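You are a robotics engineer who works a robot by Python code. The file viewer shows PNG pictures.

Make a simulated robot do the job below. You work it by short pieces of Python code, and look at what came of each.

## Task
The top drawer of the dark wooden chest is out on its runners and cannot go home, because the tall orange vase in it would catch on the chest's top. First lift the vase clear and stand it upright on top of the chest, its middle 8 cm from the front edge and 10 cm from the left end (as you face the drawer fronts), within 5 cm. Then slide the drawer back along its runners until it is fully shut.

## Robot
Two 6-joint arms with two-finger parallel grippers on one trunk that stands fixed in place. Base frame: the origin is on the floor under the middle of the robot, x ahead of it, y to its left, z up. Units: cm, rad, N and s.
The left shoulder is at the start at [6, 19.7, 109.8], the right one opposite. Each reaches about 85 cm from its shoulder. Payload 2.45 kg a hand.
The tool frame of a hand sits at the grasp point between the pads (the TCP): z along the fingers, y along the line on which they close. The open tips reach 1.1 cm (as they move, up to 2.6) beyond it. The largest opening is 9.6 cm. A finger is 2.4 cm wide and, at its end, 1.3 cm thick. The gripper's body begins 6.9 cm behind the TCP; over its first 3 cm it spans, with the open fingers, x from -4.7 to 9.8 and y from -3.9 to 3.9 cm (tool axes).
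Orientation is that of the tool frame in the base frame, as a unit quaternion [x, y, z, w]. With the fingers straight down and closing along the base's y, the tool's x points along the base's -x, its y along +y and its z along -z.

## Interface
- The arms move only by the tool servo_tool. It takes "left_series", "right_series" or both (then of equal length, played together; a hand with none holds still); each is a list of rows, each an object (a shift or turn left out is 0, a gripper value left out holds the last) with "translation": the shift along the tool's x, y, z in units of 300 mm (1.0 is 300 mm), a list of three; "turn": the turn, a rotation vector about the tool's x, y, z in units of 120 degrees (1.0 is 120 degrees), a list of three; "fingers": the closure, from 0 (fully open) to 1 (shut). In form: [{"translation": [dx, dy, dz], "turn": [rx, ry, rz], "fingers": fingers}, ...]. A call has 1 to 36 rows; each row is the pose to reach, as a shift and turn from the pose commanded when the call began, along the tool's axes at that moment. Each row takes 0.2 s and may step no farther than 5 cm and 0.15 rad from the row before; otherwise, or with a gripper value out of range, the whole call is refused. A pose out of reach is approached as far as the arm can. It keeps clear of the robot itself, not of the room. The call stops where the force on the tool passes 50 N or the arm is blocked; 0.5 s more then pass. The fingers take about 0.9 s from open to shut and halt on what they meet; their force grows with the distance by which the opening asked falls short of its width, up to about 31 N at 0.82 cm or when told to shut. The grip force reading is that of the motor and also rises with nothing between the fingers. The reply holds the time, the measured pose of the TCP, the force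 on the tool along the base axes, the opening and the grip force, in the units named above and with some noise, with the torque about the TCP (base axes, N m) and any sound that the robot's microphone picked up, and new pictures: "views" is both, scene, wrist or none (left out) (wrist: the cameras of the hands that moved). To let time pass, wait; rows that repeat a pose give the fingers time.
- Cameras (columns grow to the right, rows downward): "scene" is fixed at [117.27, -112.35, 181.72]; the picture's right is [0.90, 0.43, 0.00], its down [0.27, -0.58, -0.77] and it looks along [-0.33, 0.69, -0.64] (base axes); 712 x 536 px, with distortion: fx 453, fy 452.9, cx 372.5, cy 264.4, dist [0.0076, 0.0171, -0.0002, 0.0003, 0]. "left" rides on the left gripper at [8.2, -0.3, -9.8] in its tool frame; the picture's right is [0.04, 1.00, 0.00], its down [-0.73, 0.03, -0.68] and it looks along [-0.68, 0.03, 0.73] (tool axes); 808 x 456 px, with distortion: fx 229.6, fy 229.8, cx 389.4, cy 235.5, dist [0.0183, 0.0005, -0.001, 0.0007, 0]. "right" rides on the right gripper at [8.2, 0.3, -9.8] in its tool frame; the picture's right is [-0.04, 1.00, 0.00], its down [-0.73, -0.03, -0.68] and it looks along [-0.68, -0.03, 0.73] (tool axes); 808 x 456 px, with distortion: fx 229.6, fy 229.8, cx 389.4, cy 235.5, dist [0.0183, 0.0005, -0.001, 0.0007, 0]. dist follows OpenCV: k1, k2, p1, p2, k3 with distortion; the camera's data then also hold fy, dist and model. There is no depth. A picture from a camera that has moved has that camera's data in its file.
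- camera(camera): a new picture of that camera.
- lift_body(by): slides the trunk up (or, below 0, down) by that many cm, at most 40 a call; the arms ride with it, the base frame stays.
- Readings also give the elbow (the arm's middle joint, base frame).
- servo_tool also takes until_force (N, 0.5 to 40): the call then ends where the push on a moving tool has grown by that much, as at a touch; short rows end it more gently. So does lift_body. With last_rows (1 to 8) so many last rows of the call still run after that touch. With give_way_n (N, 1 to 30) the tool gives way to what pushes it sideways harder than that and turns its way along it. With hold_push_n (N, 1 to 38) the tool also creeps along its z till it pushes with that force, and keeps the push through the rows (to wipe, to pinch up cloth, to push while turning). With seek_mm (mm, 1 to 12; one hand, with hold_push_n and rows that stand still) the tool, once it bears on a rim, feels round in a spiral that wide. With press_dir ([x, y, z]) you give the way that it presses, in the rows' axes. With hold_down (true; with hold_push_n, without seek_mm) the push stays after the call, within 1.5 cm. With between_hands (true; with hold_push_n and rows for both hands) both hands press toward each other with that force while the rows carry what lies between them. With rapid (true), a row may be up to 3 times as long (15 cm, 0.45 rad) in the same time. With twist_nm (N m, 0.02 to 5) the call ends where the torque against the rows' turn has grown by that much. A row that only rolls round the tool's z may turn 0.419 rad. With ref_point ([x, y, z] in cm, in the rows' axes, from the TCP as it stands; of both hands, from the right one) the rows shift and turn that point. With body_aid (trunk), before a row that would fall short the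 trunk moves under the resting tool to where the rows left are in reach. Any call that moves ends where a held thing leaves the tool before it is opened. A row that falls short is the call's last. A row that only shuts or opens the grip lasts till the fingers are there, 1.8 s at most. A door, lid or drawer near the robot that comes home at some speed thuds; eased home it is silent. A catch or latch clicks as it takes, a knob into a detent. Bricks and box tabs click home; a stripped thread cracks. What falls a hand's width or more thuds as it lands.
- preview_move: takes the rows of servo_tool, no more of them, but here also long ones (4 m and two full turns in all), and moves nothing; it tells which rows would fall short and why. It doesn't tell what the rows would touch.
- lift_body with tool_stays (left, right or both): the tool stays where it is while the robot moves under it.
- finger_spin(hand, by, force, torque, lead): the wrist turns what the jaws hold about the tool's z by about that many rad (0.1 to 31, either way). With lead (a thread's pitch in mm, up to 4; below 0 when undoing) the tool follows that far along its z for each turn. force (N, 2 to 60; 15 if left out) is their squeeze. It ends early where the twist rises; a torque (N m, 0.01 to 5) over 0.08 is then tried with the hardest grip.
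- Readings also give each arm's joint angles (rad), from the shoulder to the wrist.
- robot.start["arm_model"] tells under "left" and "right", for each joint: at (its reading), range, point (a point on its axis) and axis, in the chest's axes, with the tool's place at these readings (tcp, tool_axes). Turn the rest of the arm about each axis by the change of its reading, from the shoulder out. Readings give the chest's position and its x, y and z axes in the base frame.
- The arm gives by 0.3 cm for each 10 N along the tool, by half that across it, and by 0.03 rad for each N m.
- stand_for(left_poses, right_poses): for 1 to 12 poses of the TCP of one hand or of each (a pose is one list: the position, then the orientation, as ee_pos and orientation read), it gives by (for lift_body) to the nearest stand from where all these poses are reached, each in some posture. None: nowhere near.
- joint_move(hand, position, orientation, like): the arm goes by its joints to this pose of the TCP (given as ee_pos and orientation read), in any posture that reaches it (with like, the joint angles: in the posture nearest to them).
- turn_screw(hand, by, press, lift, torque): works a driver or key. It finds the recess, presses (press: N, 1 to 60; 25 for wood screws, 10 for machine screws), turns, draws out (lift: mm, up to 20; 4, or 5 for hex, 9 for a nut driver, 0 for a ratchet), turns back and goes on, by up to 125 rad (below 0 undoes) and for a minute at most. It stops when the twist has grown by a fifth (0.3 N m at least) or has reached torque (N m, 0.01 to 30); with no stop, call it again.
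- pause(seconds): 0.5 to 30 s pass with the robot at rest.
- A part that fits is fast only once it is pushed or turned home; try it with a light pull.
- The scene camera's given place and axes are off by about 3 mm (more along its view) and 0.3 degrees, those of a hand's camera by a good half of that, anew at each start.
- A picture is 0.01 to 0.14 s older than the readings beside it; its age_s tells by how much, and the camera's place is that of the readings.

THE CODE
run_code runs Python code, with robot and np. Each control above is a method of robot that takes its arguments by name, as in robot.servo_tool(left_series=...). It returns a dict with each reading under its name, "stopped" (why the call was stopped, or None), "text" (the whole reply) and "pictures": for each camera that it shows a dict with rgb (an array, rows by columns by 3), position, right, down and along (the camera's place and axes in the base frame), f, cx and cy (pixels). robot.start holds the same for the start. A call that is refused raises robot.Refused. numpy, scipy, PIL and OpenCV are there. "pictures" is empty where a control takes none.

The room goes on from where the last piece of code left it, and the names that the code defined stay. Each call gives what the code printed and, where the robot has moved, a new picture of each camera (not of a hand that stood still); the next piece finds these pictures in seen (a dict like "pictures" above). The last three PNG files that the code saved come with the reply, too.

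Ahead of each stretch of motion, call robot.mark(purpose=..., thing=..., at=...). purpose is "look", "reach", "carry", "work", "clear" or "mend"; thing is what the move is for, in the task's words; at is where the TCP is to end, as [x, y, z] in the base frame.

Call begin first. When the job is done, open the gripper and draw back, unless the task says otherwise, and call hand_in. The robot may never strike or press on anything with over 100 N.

Request:
begin()

```text
The code runs in /workdir/runs/start0.
time: 0.0
left_ee_pos: [42.75, 9.42, 131.93]
left_orientation: [0.0, 1.0, -0.001, 0.0]
left_force: [-0.6, 0.8, -0.1]
left_wrist_torque: [0.0, 0.03, 0.0]
left_gripper_width: 9.6
left_grasp_force: 0.0
left_joint angles: [-0.595, 0.431, 0.0, 0.937, -0.311, 1.958, 0.503]
left_elbow: [20.09, 20.61, 140.04]
right_ee_pos: [38.13, -27.69, 131.87]
right_orientation: [0.0, 1.0, 0.0, 0.0]
right_force: [-0.1, 0.7, 0.3]
right_wrist_torque: [0.03, 0.01, 0.0]
right_gripper_width: 9.61
right_grasp_force: 0.1
right_joint angles: [-0.236, 0.091, 0.0, 1.192, -0.363, 1.92, 0.12]
right_elbow: [12.31, -29.83, 141.09]
trunk travel left (down, up): [-57.3, 1.7]
chest position: [0.08, -0.04, 109.59]
chest axes: [[1.0, -0.0002, -0.0005], [0.0002, 1.0, 0.0], [0.0005, 0.0, 1.0]]
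at 0 s; pictures: scene, right, left
```

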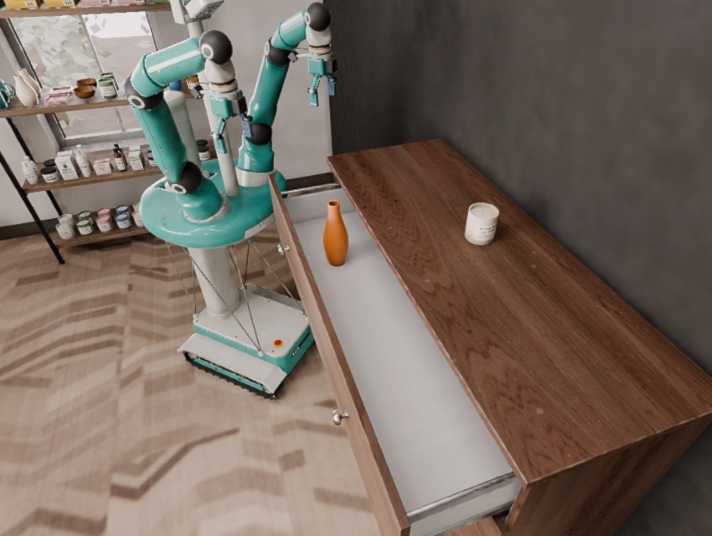

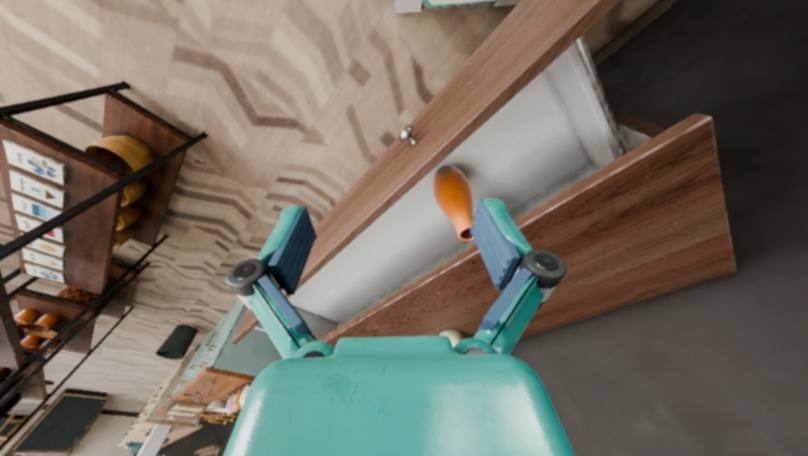

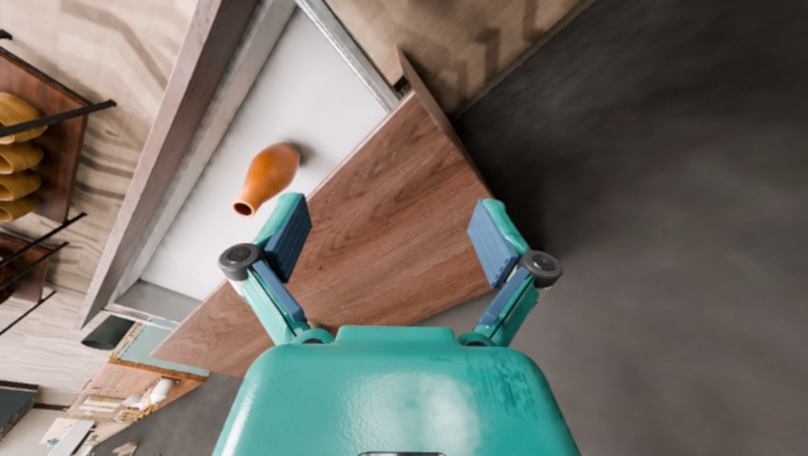

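```python
import cv2
from PIL import Image
S=robot.start
print(S.keys())
for k,p in S['pictures'].items():
    print(k,{a:b for a,b in p.items() if a!='rgb'})
    Image.fromarray(p['rgb']).resize((p['rgb'].shape[1]*2,p['rgb'].shape[0]*2),Image.LANCZOS).save(f's_{k}.png')
print(S['arm_model'])
```

```text
dict_keys(['stopped', 'text', 'time', 'left_ee_pos', 'left_orientation', 'left_force', 'left_wrist_torque', 'left_gripper_width', 'left_grasp_force', 'left_joint angles', 'left_elbow', 'right_ee_pos', 'right_orientation', 'right_force', 'right_wrist_torque', 'right_gripper_width', 'right_grasp_force', 'right_joint angles', 'right_elbow', 'trunk travel left (down, up)', 'chest position', 'chest axes', 'pictures', 'arm_model'])
scene {'position': array([ 117.27, -112.35,  181.72]), 'right': array([0.9037, 0.4282, 0.    ]), 'down': array([ 0.2748, -0.58  , -0.7669]), 'along': array([-0.3284,  0.693 , -0.6418]), 'f': 453.0, 'cx': 372.5, 'cy': 264.4, 'fy': 452.9, 'dist': array([ 0.0076,  0.0171, -0.0002,  0.0003,  0.    ]), 'model': 'radial', 'age_s': 0.062}
right {'position': array([ 29.92, -27.49, 141.72]), 'right': array([0.0398, 0.9992, 0.0016]), 'down': array([ 0.7334, -0.0302,  0.6792]), 'along': array([ 0.6786, -0.0258, -0.7341]), 'f': 229.6, 'cx': 389.4, 'cy': 235.5, 'fy': 229.8, 'dist': array([ 0.0183,  0.0005, -0.001 ,  0.0007,  0.    ]), 'model': 'radial', 'age_s': 0.043}
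left {'position': array([ 34.8 ,   9.2 , 141.55]), 'right': array([-0.0384,  0.9992, -0.0031]), 'down': array([0.734 , 0.0303, 0.6785]), 'along': array([ 0.6781,  0.0238, -0.7346]), 'f': 229.6, 'cx': 389.4, 'cy': 235.5, 'fy': 229.8, 'dist': array([ 0.0183,  0.0005, -0.001 ,  0.0007,  0.    ]), 'model': 'radial', 'age_s': 0.033}
{'left': {'at': [-0.59498, 0.43057, 0.0, 0.93654, -0.31102, 1.95774, 0.50265], 'range': [[-2.25147, 2.25147], [-1.46608, 2.05949], [0.0, 0.0], [0.03491, 2.56563], [-2.86234, 2.86234], [-2.00713, 2.00713], [-3.00197, 3.00197]], 'point': [[5.96, 14.3, -14.7], [5.95, 19.72, 0.15], [9.42, 20.64, 9.53], [20.18, 20.59, 30.65], [26.98, 18.09, 37.23], [42.71, 9.43, 44.58], [42.72, 9.42, 37.57]], 'axis': [[-0.0004, 0.3429, 0.9394], [0.5606, 0.778, -0.2837], [0.0, 0.0, 0.0], [0.5606, 0.778, -0.2837], [-0.8109, 0.4463, -0.3786], [0.4824, 0.876, -0.0006], [-0.0008, 0.0011, 1.0]], 'slides': [False, False, False, False, False, False, False], 'tcp': [42.73, 9.41, 22.41], 'tool_axes': [[-1.0, 0.0006, -0.0008], [0.0006, 1.0, -0.0011], [0.0008, -0.0011, -1.0]]}, 'right': {'at': [-0.23492, 0.09111, 0.0, 1.19258, -0.36268, 1.92021, 0.1199], 'range': [[-2.25147, 2.25147], [-1.46608, 2.05949], [0.0, 0.0], [0.03491, 2.56563], [-2.86234, 2.86234], [-2.00713, 2.00713], [-3.00197, 3.00197]], 'point': [[5.96, -14.3, -14.7], [5.95, -19.72, 0.15], [6.83, -22.95, 9.62], [12.34, -29.6, 31.7], [19.87, -29.96, 37.94], [37.95, -27.77, 44.6], [37.96, -27.77, 37.6]], 'axis': [[0.0004, 0.3429, -0.9394], [-0.233, 0.9136, 0.3334], [0.0, 0.0, 0.0], [-0.233, 0.9136, 0.3334], [0.9326, 0.1127, 0.343], [-0.12, 0.9928, 0.0001], [0.0007, 0.0002, -1.0]], 'slides': [False, False, False, False, False, False, False], 'tcp': [37.97, -27.77, 22.44], 'tool_axes': [[-1.0, -0.0004, -0.0007], [-0.0004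, 1.0, 0.0002], [0.0007, 0.0002, -1.0]]}}
at 0 s; pictures: s_scene.png, s_right.png, s_left.png
```

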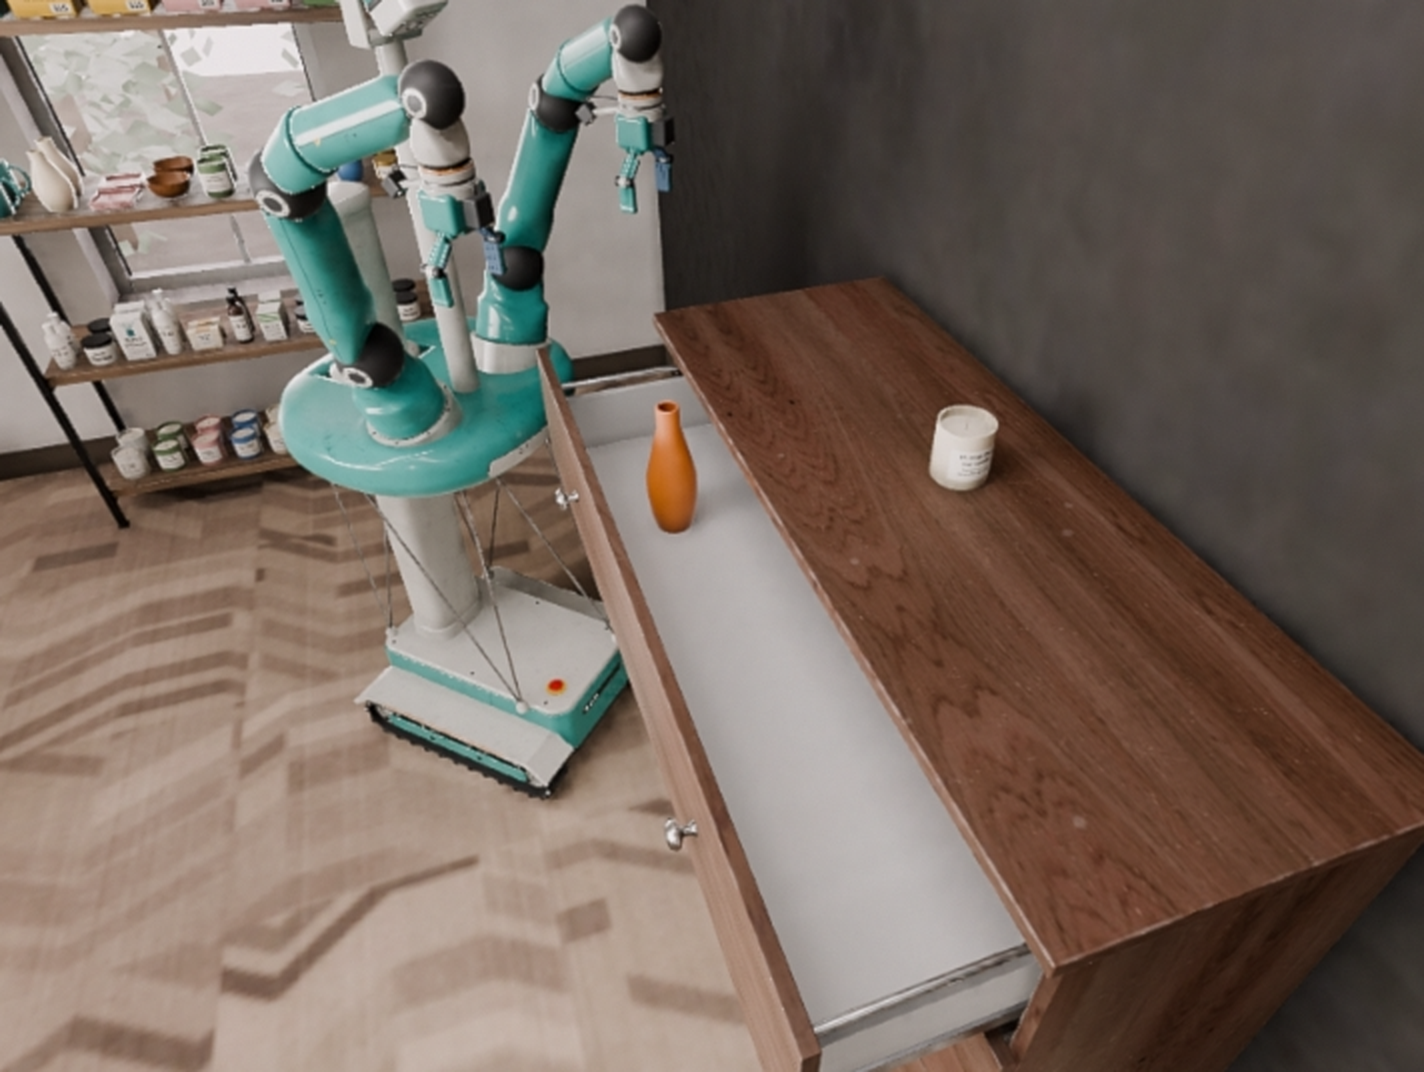

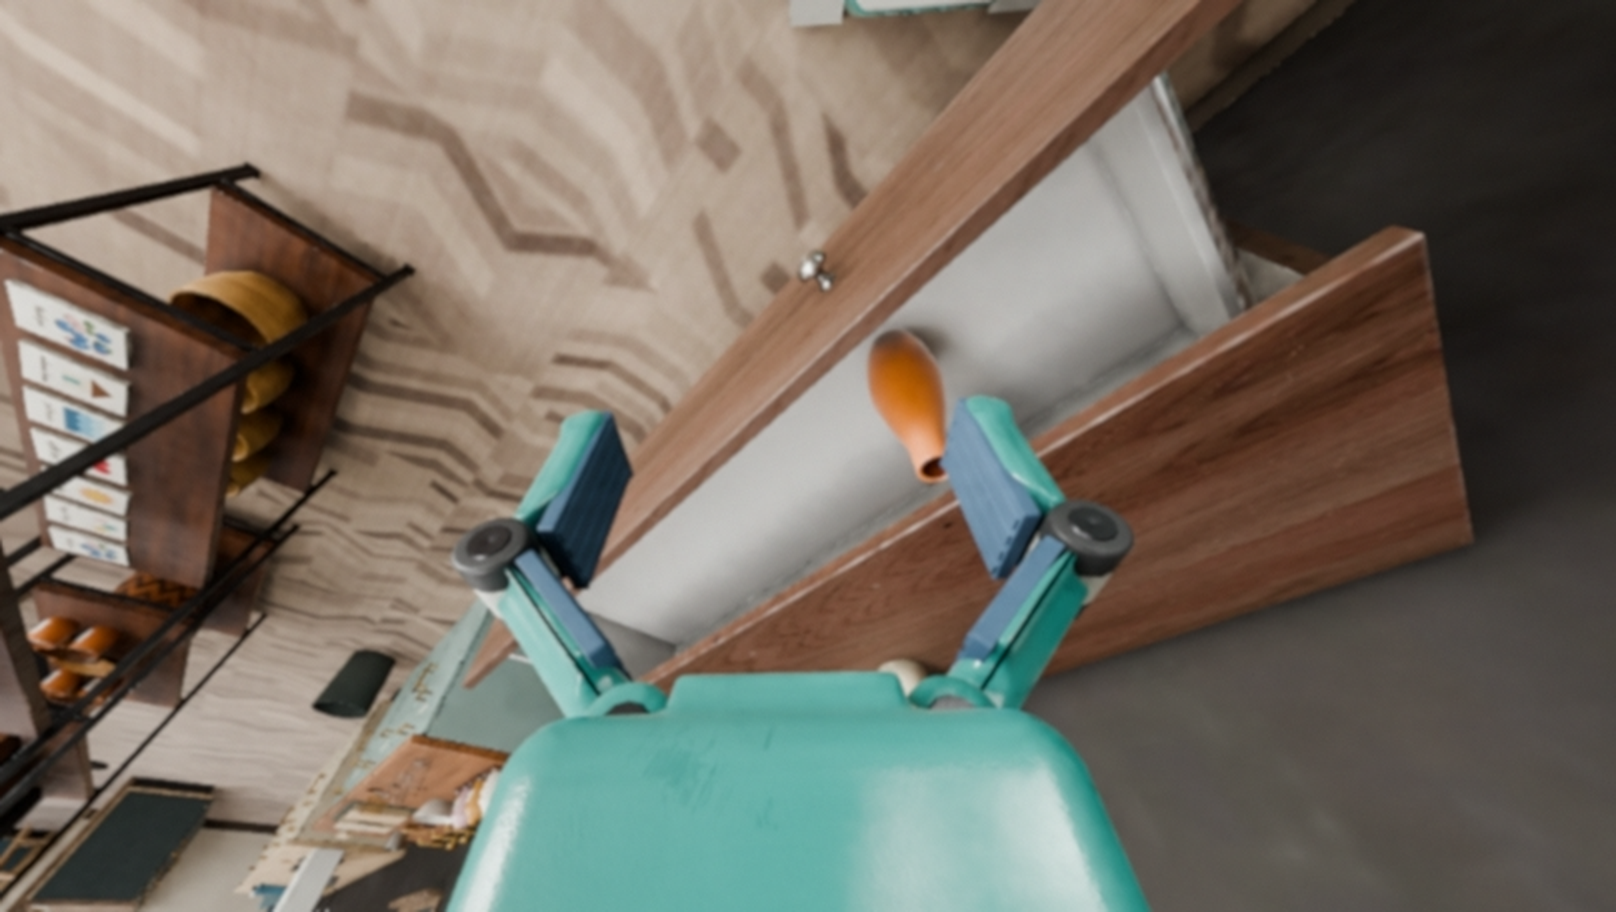

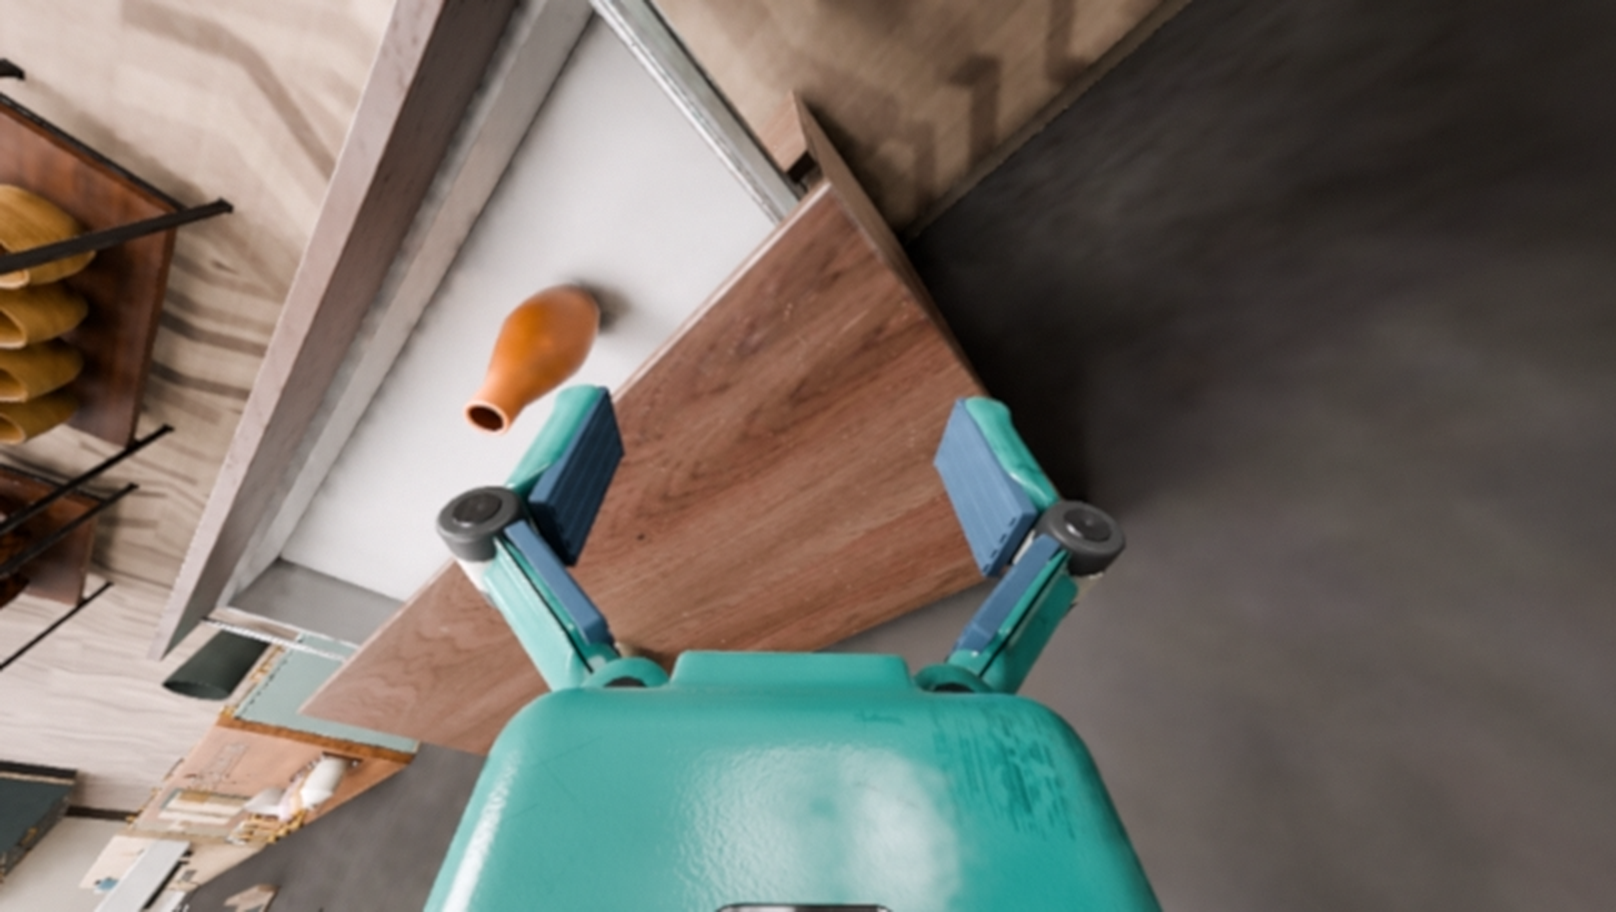

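```python
from scipy.spatial.transform import Rotation as Rot
np.set_printoptions(precision=2,suppress=True)
P0=S['pictures']
def K(p): return np.array([[p['f'],0,p['cx']],[0,p.get('fy',p['f']),p['cy']],[0,0,1.]])
def ray(p,uv):
    n=cv2.undistortPoints(np.array([[uv]],float),K(p),np.array(p['dist']))[0,0]
    d=n[0]*p['right']+n[1]*p['down']+p['along']
    return np.array(p['position']),d/np.linalg.norm(d)
def tri(obs):
    A=np.zeros((3,3));b=np.zeros(3);rs=[ray(p,uv) for p,uv in obs]
    for o,d in rs:
        M=np.eye(3)-np.outer(d,d);A+=M;b+=M@o
    x=np.linalg.solve(A,b)
    return x,np.array([np.linalg.norm(np.cross(x-o,d)) for o,d in rs])
def onz(p,uv,z):
    o,d=ray(p,uv);return o+d*(z-o[2])/d[2]
def proj(p,X):
    X=np.atleast_2d(np.array(X,float))-p['position']
    C=np.stack([X@p['right'],X@p['down'],X@p['along']],1)
    return cv2.projectPoints(C,np.zeros(3),np.zeros(3),K(p),np.array(p['dist']))[0][:,0]
h=lambda u,v:((u+.5)/2-.5,(v+.5)/2-.5)
sc,rc,lc=P0['scene'],P0['right'],P0['left']
print('mouth',tri([(sc,h(667,407)),(rc,h(934,468)),(lc,h(486,416))]))
print('FL',tri([(sc,h(655,315)),(rc,h(1423,234)),(lc,h(830,184))]))
print('BL',tri([(sc,h(882,277)),(rc,h(1473,542))]))
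print('FR',tri([(sc,h(1054,968)),(lc,h(299,711))]))
print('knobL',tri([(sc,h(562,499)),(rc,h(811,266))]))
print('drawer front top right',tri([(sc,h(812,1054)),(rc,h(467,686)),(lc,h(155,658))]))
def crop(p,box,s,name):
    im=Image.fromarray(p['rgb']).crop(box);im=im.resize((im.width*s,im.height*s),Image.BICUBIC);im.save(name)
crop(sc,(255,140,395,280),8,'a.png')
crop(lc,(215,120,335,230),8,'b.png')
crop(rc,(380,110,520,250),8,'c.png')
```

```text
mouth (array([ 58.52, -14.56, 110.36]), array([0.36, 0.41, 0.2 ]))
FL (array([ 40.94,  12.36, 109.26]), array([0.43, 0.42, 0.03]))
BL (array([ 71.95,  42.67, 109.96]), array([0.48, 0.48]))
FR (array([125.24, -72.42, 109.61]), array([0.14, 0.14]))
knobL (array([ 45.25, -25.29,  96.32]), array([0.34, 0.34]))
drawer front top right (array([110.23, -85.5 , 107.39]), array([0.15, 0.25, 0.13]))
at 0 s; pictures: a.png, b.png, c.png
```

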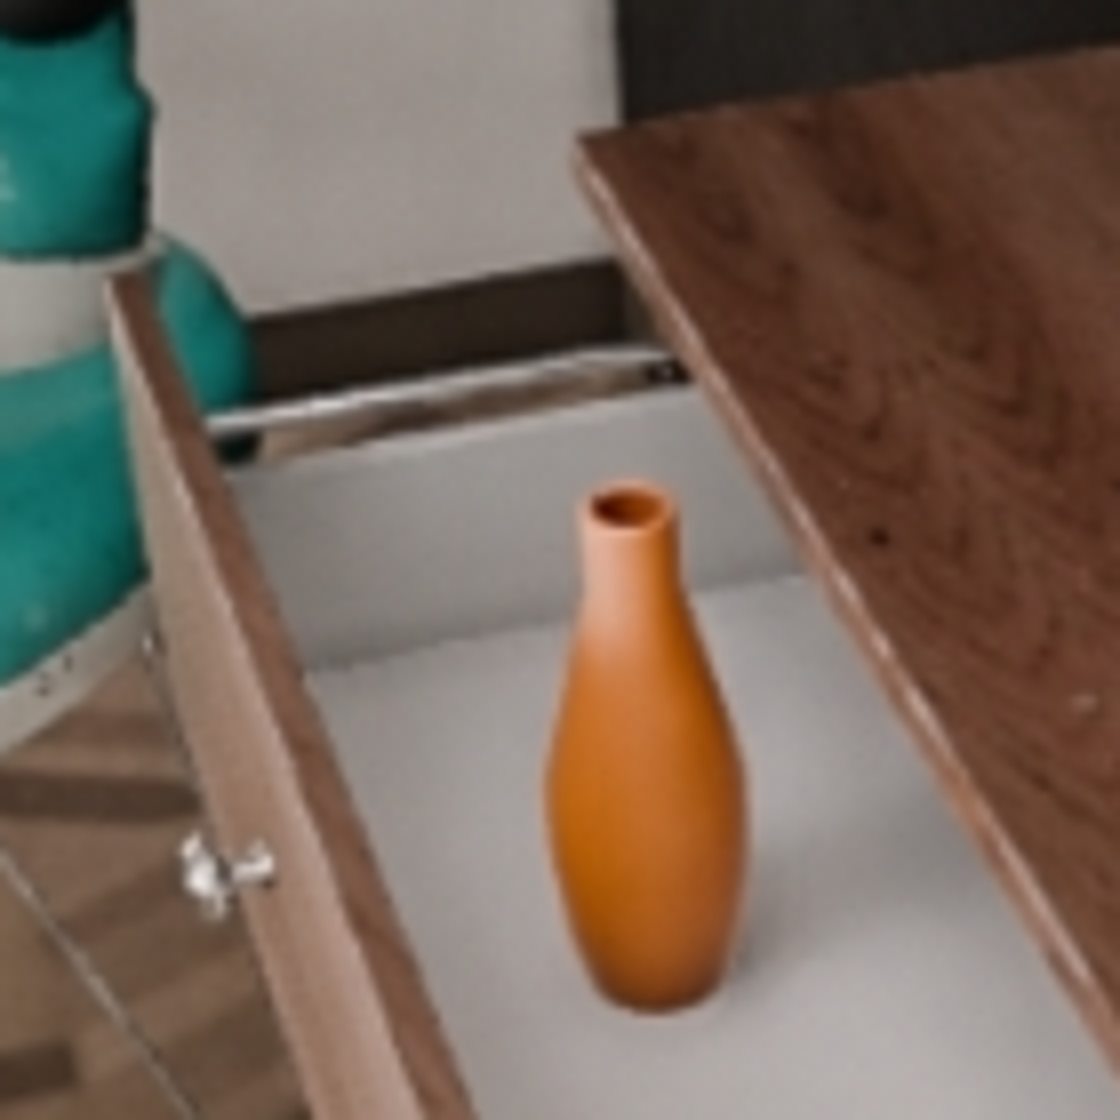

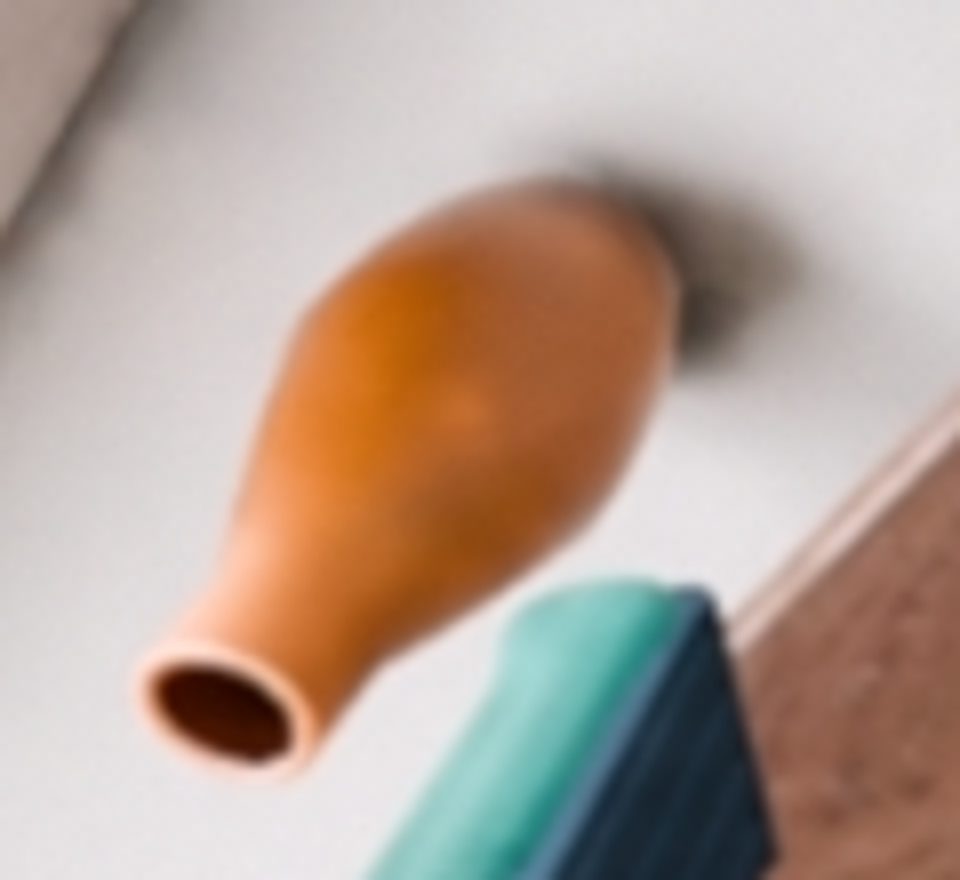

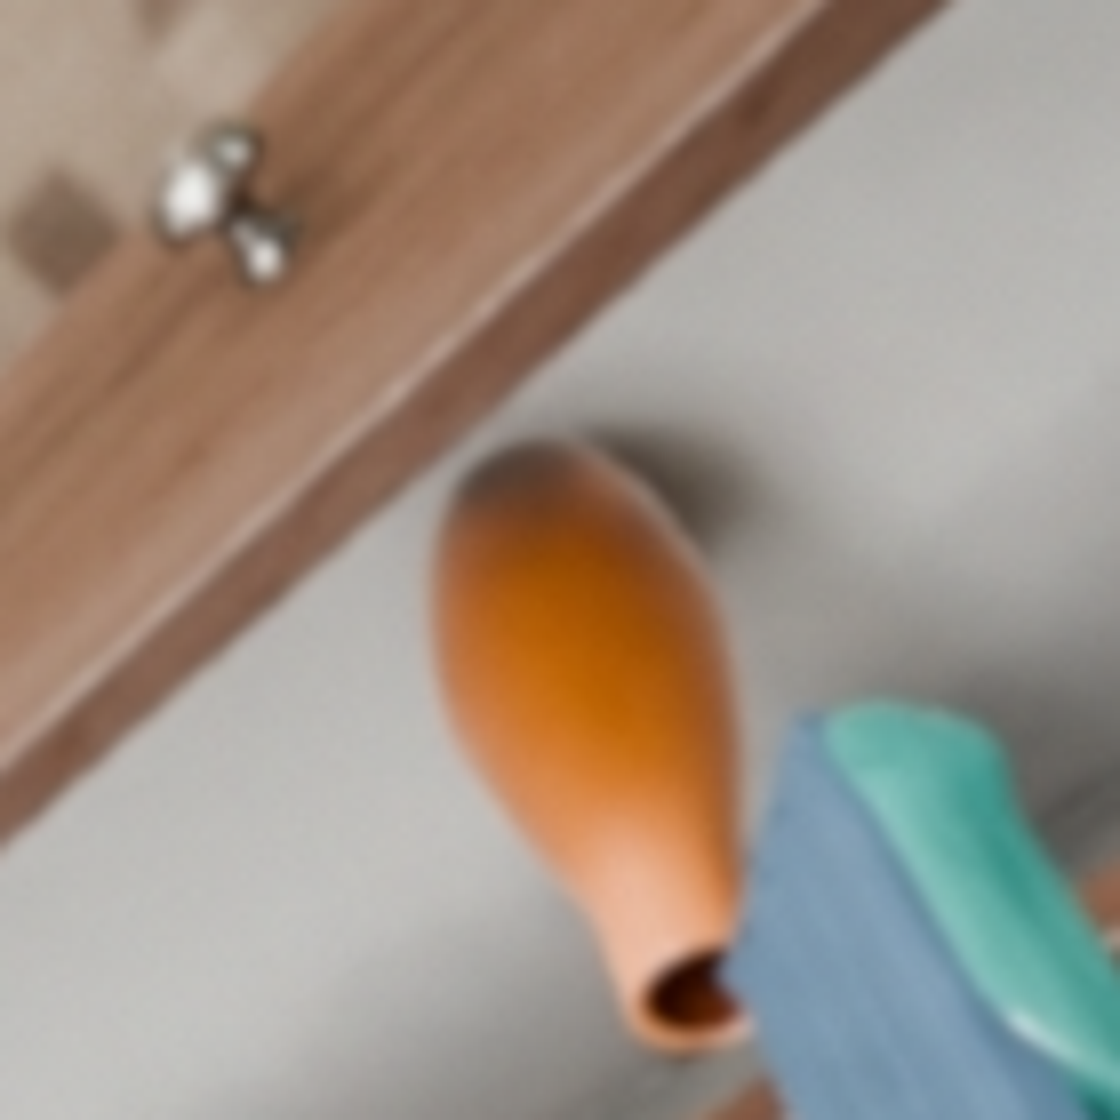

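```python
FL=np.array([40.94,12.36,109.3]);FR=np.array([125.24,-72.42,109.6])
U=(FR-FL);U[2]=0;U/=np.linalg.norm(U);N=np.array([-U[1],U[0],0]);Z=np.array([0,0,1.])
print(U,N)
def ch(X): d=np.array(X)-FL;return np.array([d@U,d@N,X[2]])
def bs(u,n,z): X=FL+u*U+n*N;X[2]=z;return X
a8=lambda u,v,b:(b[0]+(u+.5)/8-.5,b[1]+(v+.5)/8-.5)
A=lambda u,v:a8(u,v,(255,140));B=lambda u,v:a8(u,v,(215,120));C=lambda u,v:a8(u,v,(380,110))
m,e=tri([(sc,A(629,507)),(lc,B(222,712)),(rc,C(697,992))]);print(m,e,ch(m))
print(tri([(lc,B(222,712)),(rc,C(697,992))]))
# profile from the scene camera: closest approach of silhouette rays to the axis
ms=onz(sc,A(629,507),m[2]);print(ms)
def prof(p,uv,ax):
    o,d=ray(p,uv);t=((ax-o)[:2]@d[:2])/(d[:2]@d[:2]);X=o+t*d
    return X[2],np.cross(d[:2]/np.linalg.norm(d[:2]),(X-ax)[:2])
for uv in [(579,510),(679,505),(581,570),(684,555),(572,640),(706,635),(556,720),(733,715),(545,800),(749,800),(553,880),(746,880),(575,960),(730,955),(597,995),(715,990),(655,1015)]:
    print(uv,np.round(prof(sc,A(*uv),ms),2))
ml=onz(lc,B(222,712),m[2]);print('left',ml)
for uv in [(140,665),(315,755),(210,585),(385,665),(240,500),(470,610),(295,330),(600,510)]:
    print(uv,np.round(prof(lc,B(*uv),ml),2))
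mr=onz(rc,C(697,992),m[2]);print('right',mr)
for uv in [(628,1020),(588,910),(520,830),(455,730),(432,600),(450,490),(740,880),(738,720),(712,585),(660,500),(590,445)]:
    print(uv,np.round(prof(rc,C(*uv),mr),2))
print('knob head',ch(tri([(sc,A(205,875)),(rc,C(203,183))])[0]),'base',ch(tri([(sc,A(262,863)),(rc,C(268,245))])[0]))
print('front top-left',ch(onz(sc,A(108,280),107.2)),ch(onz(sc,A(150,268),107.2)))
print('front top-right',ch([110.23,-85.5,107.39]))
print('front edge in right cam',ch(onz(rc,C(825,0),107.2)),ch(onz(rc,C(0,775),107.2)),ch(onz(rc,C(950,0),107.2)),ch(onz(rc,C(0,850),107.2)))
print('candle',ch(onz(sc,h(960,474),109.4)))
print('target',bs(10,8,109.4))
```

```text
[ 0.71 -0.71  0.  ] [0.71 0.71 0.  ]
[ 58.51 -14.59 110.46] [0.34 0.16 0.32] [ 31.5   -6.54 110.46]
(array([ 58.63, -14.44, 110.53]), array([0.17, 0.17]))
[ 58.42 -15.01 110.46]
(579, 510) [110.46   1.82]
(679, 505) [110.45  -1.83]
(581, 570) [107.87   1.92]
(684, 555) [108.28  -1.91]
(572, 640) [104.81   2.45]
(706, 635) [104.69  -2.57]
(556, 720) [101.22   3.3 ]
(733, 715) [100.98  -3.45]
(545, 800) [97.51  3.98]
(749, 800) [96.91 -3.92]
(553, 880) [93.57  3.94]
(746, 880) [92.95 -3.66]
(575, 960) [89.41  3.35]
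(730, 955) [89.13 -2.88]
(597, 995) [87.48  2.58]
(715, 990) [87.32 -2.2 ]
(655, 1015) [86.17  0.29]
left [ 58.46 -14.39 110.46]
(140, 665) [110.57  -1.62]
(315, 755) [110.25   1.82]
(210, 585) [107.6   -1.63]
(385, 665) [106.83   1.91]
(240, 500) [104.94  -2.26]
(470, 610) [103.79   2.7 ]
(295, 330) [99.14 -3.76]
(600, 510) [97.83  3.92]
right [ 58.93 -14.39 110.46]
(628, 1020) [110.69  -1.63]
(588, 910) [106.68  -1.74]
(520, 830) [103.    -2.76]
(455, 730) [98.01 -3.71]
(432, 600) [91.02 -3.38]
(450, 490) [84.68 -1.88]
(740, 880) [107.48   1.79]
(738, 720) [102.01   3.24]
(712, 585) [96.21  4.1 ]
(660, 500) [90.97  3.85]
(590, 445) [85.86  2.7 ]
knob head [ 29.71 -23.63  96.46] base [ 29.65 -21.44  96.44]
front top-left [  2.33 -21.48 107.2 ] [  1.88 -19.64 107.2 ]
front top-right [118.25 -19.87 107.39]
front edge in right cam [ 18.34 -20.65 107.2 ] [ 39.76 -20.4  107.2 ] [ 16.92 -19.1  107.2 ] [ 41.39 -18.97 107.2 ]
candle [ 59.49  25.97 109.4 ]
target [ 53.66  10.91 109.4 ]
at 0 s; pictures: none, as the robot has not moved
```

```python
from scipy.optimize import least_squares
AM=S['arm_model'];CP=np.array(S['chest position'])
def fk(q,side='right',dz=0):
    M=AM[side];R=np.eye(3);t=np.zeros(3);pts=[]
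    for i in range(7):
        p=np.array(M['point'][i]);a=np.array(M['axis'][i]);pts.append(R@p+t+CP+dz*Z)
        if np.linalg.norm(a)>0:
            Ri=Rot.from_rotvec(a/np.linalg.norm(a)*(q[i]-M['at'][i])).as_matrix()
            t=t+R@(p-Ri@p);R=R@Ri
    return R@np.array(M['tcp'])+t+CP+dz*Z,R@np.array(M['tool_axes']).T,np.array(pts)
def ik(p,R,q0,side='right',dz=0):
    idx=[0,1,3,4,5,6];rg=np.array(AM[side]['range'])[idx]
    def f(x):
        q=np.zeros(7);q[idx]=x;a,b,_=fk(q,side,dz)
        return np.r_[a-p,30*Rot.from_matrix(b@R.T).as_rotvec()]
    r=least_squares(f,np.clip(np.array(q0)[idx],rg[:,0]+1e-4,rg[:,1]-1e-4),bounds=(rg[:,0],rg[:,1]))
    q=np.zeros(7);q[idx]=r.x;return q,np.linalg.norm(r.fun)
R0=np.diag([-1.,1,-1])
def ori(yaw,tilt,roll=0): return (Rot.from_euler('z',yaw,degrees=True)*Rot.from_euler('y',-tilt,degrees=True)).as_matrix()@R0@Rot.from_euler('z',roll,degrees=True).as_matrix()
V=np.array([58.6,-14.5,109.2]);T=bs(10,8,130.4)
q0=S['right_joint angles']
for tilt in (30,35,40,45):
  for yaw,yaw2 in ((0,30),(10,35),(20,45),(35,45)):
    print('tilt',tilt,'yaw',yaw,yaw2)
    q=q0
    for nm,p,R in (('grasp',V,ori(yaw,tilt)),('lift',V+25*Z,ori(yaw,tilt)),('over',T+4*Z,ori(yaw2,tilt)),('set',T,ori(yaw2,tilt))):
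        q,e=ik(p,R,q);print('   ',nm,q,round(e,2))
    R=ori(yaw,tilt);print('    corners',[ch(V+R@np.array(c)) for c in ([9.8,3.9,-6.9],[9.8,-3.9,-6.9])])
```

```text
tilt 30 yaw 0 30
    grasp [-0.27  0.44  0.    1.73 -0.75  0.66  0.71] 0.0
    lift [-0.45  0.53  0.    0.73 -0.51  1.51  0.29] 0.0
    over [-0.79  0.92  0.    0.23 -0.36  1.69  0.09] 0.69
    set [-0.77  0.74  0.    0.72 -0.36  1.4   0.18] 0.0
    corners [array([ 20.32, -12.13, 110.28]), array([ 25.85, -17.63, 110.28])]
tilt 30 yaw 10 35
    grasp [-0.22  0.42  0.    1.73 -0.6   0.6   0.39] 0.0
    lift [-0.41  0.51  0.    0.74 -0.41  1.49  0.09] 0.0
    over [-0.78  0.92  0.    0.23 -0.31  1.68  0.  ] 0.68
    set [-0.76  0.74  0.    0.72 -0.31  1.39  0.08] 0.0
    corners [array([ 21.48, -13.99, 110.28]), array([ 27.88, -18.44, 110.28])]
tilt 30 yaw 20 45
    grasp [-0.18  0.42  0.    1.71 -0.41  0.58  0.04] 0.0
    lift [-0.37  0.52  0.    0.7  -0.3   1.51 -0.11] 0.0
    over [-0.74  0.91  0.    0.23 -0.22  1.69 -0.17] 0.86
    set [-0.72  0.74  0.    0.69 -0.21  1.41 -0.12] 0.0
    corners [array([ 22.95, -15.61, 110.28]), array([ 30.02, -18.89, 110.28])]
tilt 30 yaw 35 45
    grasp [-0.12  0.43  0.    1.65 -0.13  0.64 -0.48] 0.0
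    lift [-0.31  0.58  0.    0.55 -0.15  1.61 -0.41] 0.0
    over [-0.74  0.91  0.    0.23 -0.22  1.69 -0.17] 0.86
    set [-0.72  0.74  0.    0.69 -0.21  1.41 -0.12] 0.0
    corners [array([ 25.62, -17.51, 110.28]), array([ 33.3 , -18.84, 110.28])]
tilt 35 yaw 0 30
    grasp [-0.27  0.41  0.    1.82 -0.93  0.56  0.88] 0.0
    lift [-0.46  0.43  0.    0.94 -0.54  1.34  0.35] 0.0
    over [-0.8   0.75  0.    0.6  -0.38  1.43  0.16] 0.0
    set [-0.78  0.64  0.    0.93 -0.39  1.22  0.23] 0.0
    corners [array([ 20.28, -12.17, 109.23]), array([ 25.81, -17.66, 109.23])]
tilt 35 yaw 10 35
    grasp [-0.22  0.39  0.    1.82 -0.73  0.48  0.52] 0.0
    lift [-0.41  0.41  0.    0.94 -0.42  1.31  0.14] 0.0
    over [-0.78  0.74  0.    0.6  -0.32  1.43  0.06] 0.0
    set [-0.76  0.64  0.    0.93 -0.33  1.2   0.12] 0.0
    corners [array([ 21.45, -14.03, 109.23]), array([ 27.85, -18.48, 109.23])]
tilt 35 yaw 20 45
    grasp [-0.17  0.38  0.    1.8  -0.45  0.44  0.07] 0.0
    lift [-0.36  0.41  0.    0.91 -0.3   1.32 -0.09] 0.0
    over [-0.74  0.76  0.    0.55 -0.2   1.45 -0.14] 0.0
    set [-0.72  0.64  0.    0.91 -0.2   1.22 -0.11] 0.0
    corners [array([ 22.93, -15.65, 109.23]), array([ 30.  , -18.93, 109.23])]
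tilt 35 yaw 35 45
    grasp [-0.1   0.4   0.    1.73 -0.04  0.52 -0.57] 0.0
    lift [-0.29  0.46  0.    0.79 -0.11  1.41 -0.42] 0.0
    over [-0.74  0.76  0.    0.55 -0.2   1.45 -0.14] 0.0
    set [-0.72  0.64  0.    0.91 -0.2   1.22 -0.11] 0.0
    corners [array([ 25.61, -17.56, 109.23]), array([ 33.29, -18.89, 109.23])]
tilt 40 yaw 0 30
    grasp [-0.27  0.39  0.    1.9  -1.17  0.48  1.11] 0.0
    lift [-0.46  0.36  0.    1.1  -0.6   1.19  0.42] 0.0
    over [-0.8   0.63  0.    0.85 -0.41  1.22  0.22] 0.0
    set [-0.78  0.57  0.    1.09 -0.43  1.05  0.28] 0.0
    corners [array([ 20.31, -12.13, 108.19]), array([ 25.84, -17.63, 108.19])]
tilt 40 yaw 10 35
    grasp [-0.21  0.36  0.    1.9  -0.95  0.36  0.73] 0.0
    lift [-0.41  0.33  0.    1.1  -0.45  1.15  0.18] 0.0
    over [-0.78  0.62  0.    0.85 -0.34  1.21  0.11] 0.0
    set [-0.76  0.56  0.    1.09 -0.36  1.04  0.16] 0.0
    corners [array([ 21.48, -13.99, 108.19]), array([ 27.88, -18.45, 108.19])]
tilt 40 yaw 20 45
    grasp [-0.15  0.36  0.    1.88 -0.51  0.3   0.13] 0.0
    lift [-0.36  0.33  0.    1.07 -0.29  1.15 -0.07] 0.0
    over [-0.73  0.63  0.    0.82 -0.19  1.23 -0.12] 0.0
    set [-0.71  0.56  0.    1.07 -0.2   1.04 -0.1 ] 0.0
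    corners [array([ 22.94, -15.62, 108.19]), array([ 30.02, -18.89, 108.19])]
tilt 40 yaw 35 45
    grasp [-0.07  0.38  0.    1.8   0.12  0.4  -0.74] 0.0
    lift [-0.27  0.37  0.    0.96 -0.06  1.25 -0.44] 0.0
    over [-0.73  0.63  0.    0.82 -0.19  1.23 -0.12] 0.0
    set [-0.71  0.56  0.    1.07 -0.2   1.04 -0.1 ] 0.0
    corners [array([ 25.62, -17.52, 108.19]), array([ 33.3 , -18.85, 108.19])]
tilt 45 yaw 0 30
    grasp [-0.27  0.37  0.    1.98 -1.48  0.44  1.42] 0.0
    lift [-0.47  0.29  0.    1.23 -0.66  1.06  0.49] 0.0
    over [-0.8   0.55  0.    1.03 -0.45  1.05  0.28] 0.0
    set [-0.78  0.51  0.    1.23 -0.49  0.9   0.35] 0.0
    corners [array([ 20.41, -12.04, 107.15]), array([ 25.94, -17.54, 107.15])]
tilt 45 yaw 10 35
    grasp [-0.2   0.35  0.    1.98 -1.33  0.27  1.1 ] 0.0
    lift [-0.41  0.27  0.    1.24 -0.49  1.    0.22] 0.0
    over [-0.78  0.54  0.    1.03 -0.36  1.04  0.15] 0.0
    set [-0.76  0.5   0.    1.23 -0.39  0.88  0.2 ] 0.0
    corners [array([ 21.55, -13.88, 107.15]), array([ 27.95, -18.34, 107.15])]
tilt 45 yaw 20 45
    grasp [-0.13  0.34  0.    1.96 -0.68  0.16  0.29] 0.0
    lift [-0.35  0.27  0.    1.21 -0.29  1.   -0.06] 0.0
    over [-0.72  0.54  0.    1.   -0.19  1.04 -0.11] 0.0
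    set [-0.7   0.5   0.    1.21 -0.19  0.88 -0.1 ] 0.0
    corners [array([ 23.  , -15.49, 107.15]), array([ 30.08, -18.77, 107.15])]
tilt 45 yaw 35 45
    grasp [-0.04  0.36  0.    1.87  0.39  0.3  -1.02] 0.0
    lift [-0.25  0.31  0.    1.1  -0.01  1.1  -0.47] 0.0
    over [-0.72  0.54  0.    1.   -0.19  1.04 -0.11] 0.0
    set [-0.7   0.5   0.    1.21 -0.19  0.88 -0.1 ] 0.0
    corners [array([ 25.64, -17.38, 107.15]), array([ 33.32, -18.72, 107.15])]
at 0 s; pictures: none, as the robot has not moved
```

```python
from scipy.spatial.transform import Slerp
cmd={s:(np.array(S[s+'_ee_pos'],float),Rot.from_quat(S[s+'_orientation']).as_matrix()) for s in ('left','right')}
def rows(side,poses,fing=None):
    p0,Ra=cmd[side];out=[]
    for i,(p,R) in enumerate(poses):
        r={'translation':(Ra.T@(p-p0)/30).tolist(),'turn':(Rot.from_matrix(Ra.T@R).as_rotvec()/np.radians(120)).tolist()}
        if fing is not None: r['fingers']=float(fing[i] if np.ndim(fing) else fing)
        out.append(r)
    return out
def ease(n): return (1-np.cos(np.pi*np.arange(1,n+1)/n))/2
def bez(pts,s):
    pts=[np.array(p,float) for p in pts]
    while len(pts)>1: pts=[a*(1-s)+b*s for a,b in zip(pts,pts[1:])]
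    return pts[0]
def path(side,pts,R1,n):
    p0,Ra=cmd[side];sl=Slerp([0,1],Rot.from_matrix([Ra,R1]))
    return [(bez([p0]+list(pts),s),sl(min(s,1)).as_matrix()) for s in ease(n)]
def meas(r,side): return np.array(r[side+'_ee_pos'],float),Rot.from_quat(r[side+'_orientation']).as_matrix()
RG=ori(10,35)
pre=V-7*RG[:,2]
pr=path('right',[pre-8*RG[:,2],pre],RG,12)
pl=path('left',[np.array([33,31,131.9])],cmd['left'][1],12)
print(pre,ch(pl[-1][0]),'wall',ch(onz(sc,h(620,372),0)))
print(robot.preview_move(right_series=rows('right',pr,0.28*ease(12)),left_series=rows('left',pl))['text'])
```

```text
[ 54.65 -15.2  114.93] [-18.82   7.51 131.9 ] wall [-170.04   24.2     0.  ]
every row is in reach
at 0 s; pictures: scene
```

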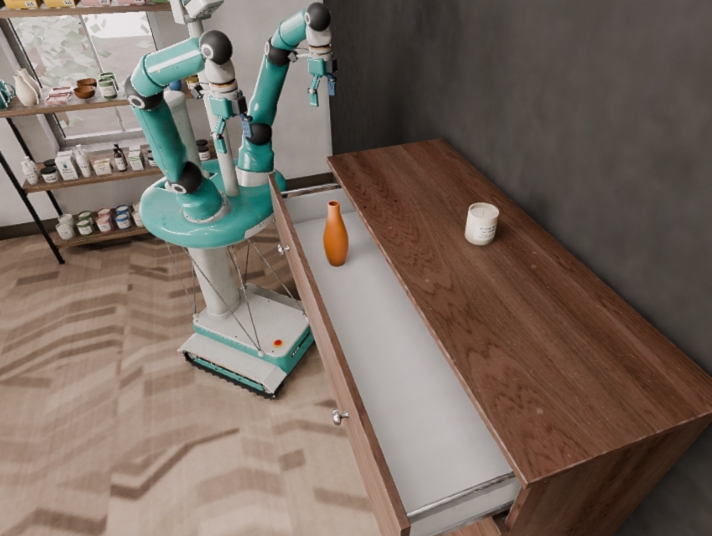

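```python
robot.mark(purpose='reach',thing='tall orange vase',at=pre.tolist())
r=robot.servo_tool(right_series=rows('right',pr,0.28*ease(12)),left_series=rows('left',pl))
cmd['right']=pr[-1];cmd['left']=pl[-1]
print(r['text'])
```

```text
time: 3.5
left_ee_pos: [33.09, 30.99, 131.95]
left_orientation: [0.0, 1.0, -0.001, 0.0]
left_force: [0.6, 0.4, -1.3]
left_wrist_torque: [0.01, -0.03, 0.0]
left_gripper_width: 9.6
left_grasp_force: 0.1
left_joint angles: [-0.173, -0.068, 0.0, 1.33, -0.367, 1.918, 0.052]
left_elbow: [7.49, 30.91, 141.35]
right_ee_pos: [54.67, -15.36, 115.03]
right_orientation: [-0.084, 0.95, 0.025, 0.3]
right_force: [-0.7, -0.7, -0.2]
right_wrist_torque: [0.0, -0.02, 0.02]
right_gripper_width: 6.93
right_grasp_force: 0.1
right_joint angles: [-0.274, 0.22, 0.0, 1.852, -0.618, 0.613, 0.419]
right_elbow: [16.23, -28.09, 140.74]
left joints allow a turn about the tool's z of: [2.967, -2.967]
right joints allow a turn about the tool's z of: [2.618, -3.316]
trunk travel left (down, up): [-57.3, 1.7]
chest position: [0.07, -0.03, 109.59]
chest axes: [[1.0, -0.0002, -0.0005], [0.0002, 1.0, -0.0001], [0.0005, 0.0001, 1.0]]
at 4 s; pictures: scene, right, left
```

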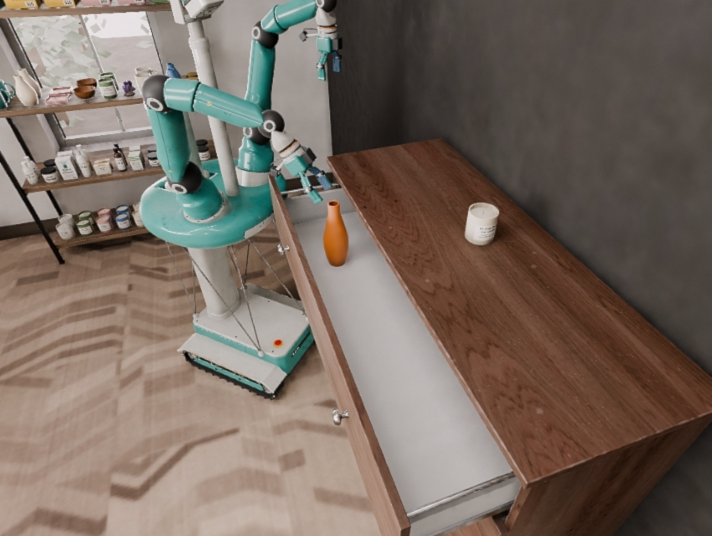

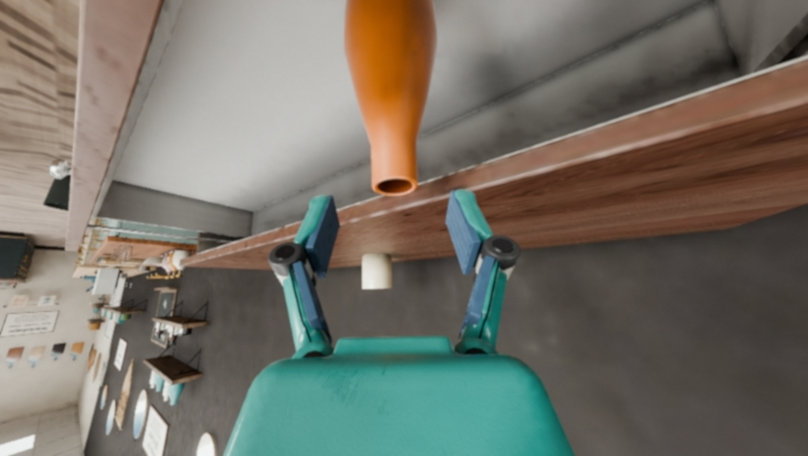

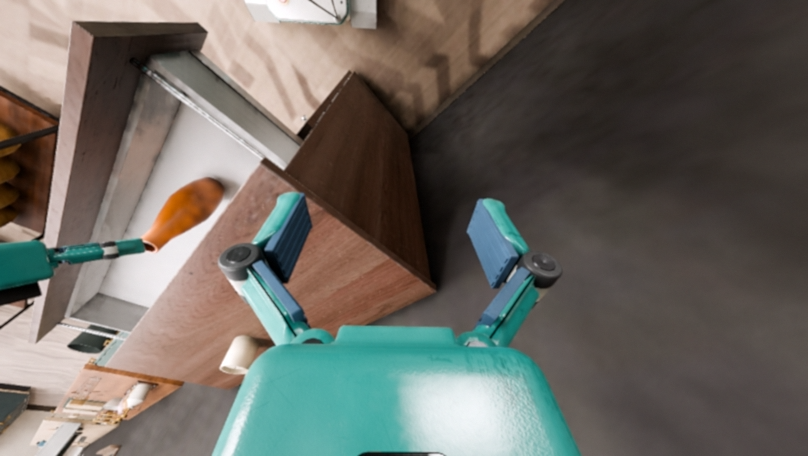

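```python
P1=dict(seen);r1=P1['right'];l1=P1['left']
print(proj(r1,m),proj(l1,m),proj(l1,FL))
m2,e=tri([(sc,A(629,507)),(lc,B(222,712)),(rc,C(697,992)),(r1,(394.3,186)),(r1,(394.3,186)),(r1,(394.3,186))]);print(m2,e)
for uv in [(371,186),(417,184),(370,150),(416,143),(363,120),(422,115),(353,85),(431,80),(345,40),(436,35)]:
    print(uv,np.round(prof(r1,uv,m2),2))
print('FL',tri([(sc,A(576,136)),(rc,h(1423,234)),(lc,h(830,184)),(l1,(261,163))]))
crop(r1,(290,100,510,290),5,'a.png')
crop(l1,(50,0,450,300),3,'b.png')
```

```text
[[388.85 181.09]] [[145.7  245.95]] [[262.26 161.89]]
[ 58.46 -14.35 110.7 ] [0.62 0.16 0.25 0.24 0.24 0.24]
(371, 186) [110.9  -1.6]
(417, 184) [110.88   1.88]
(370, 150) [107.9   -1.66]
(416, 143) [107.47   1.96]
(363, 120) [105.32  -2.21]
(422, 115) [105.13   2.54]
(353, 85) [102.28  -3.03]
(431, 80) [102.24   3.4 ]
(345, 40) [98.17 -3.73]
(436, 35) [98.25  4.03]
FL (array([ 40.88,  12.24, 109.52]), array([0.46, 0.3 , 0.12, 0.12]))
at 4 s; pictures: a.png, b.png
```

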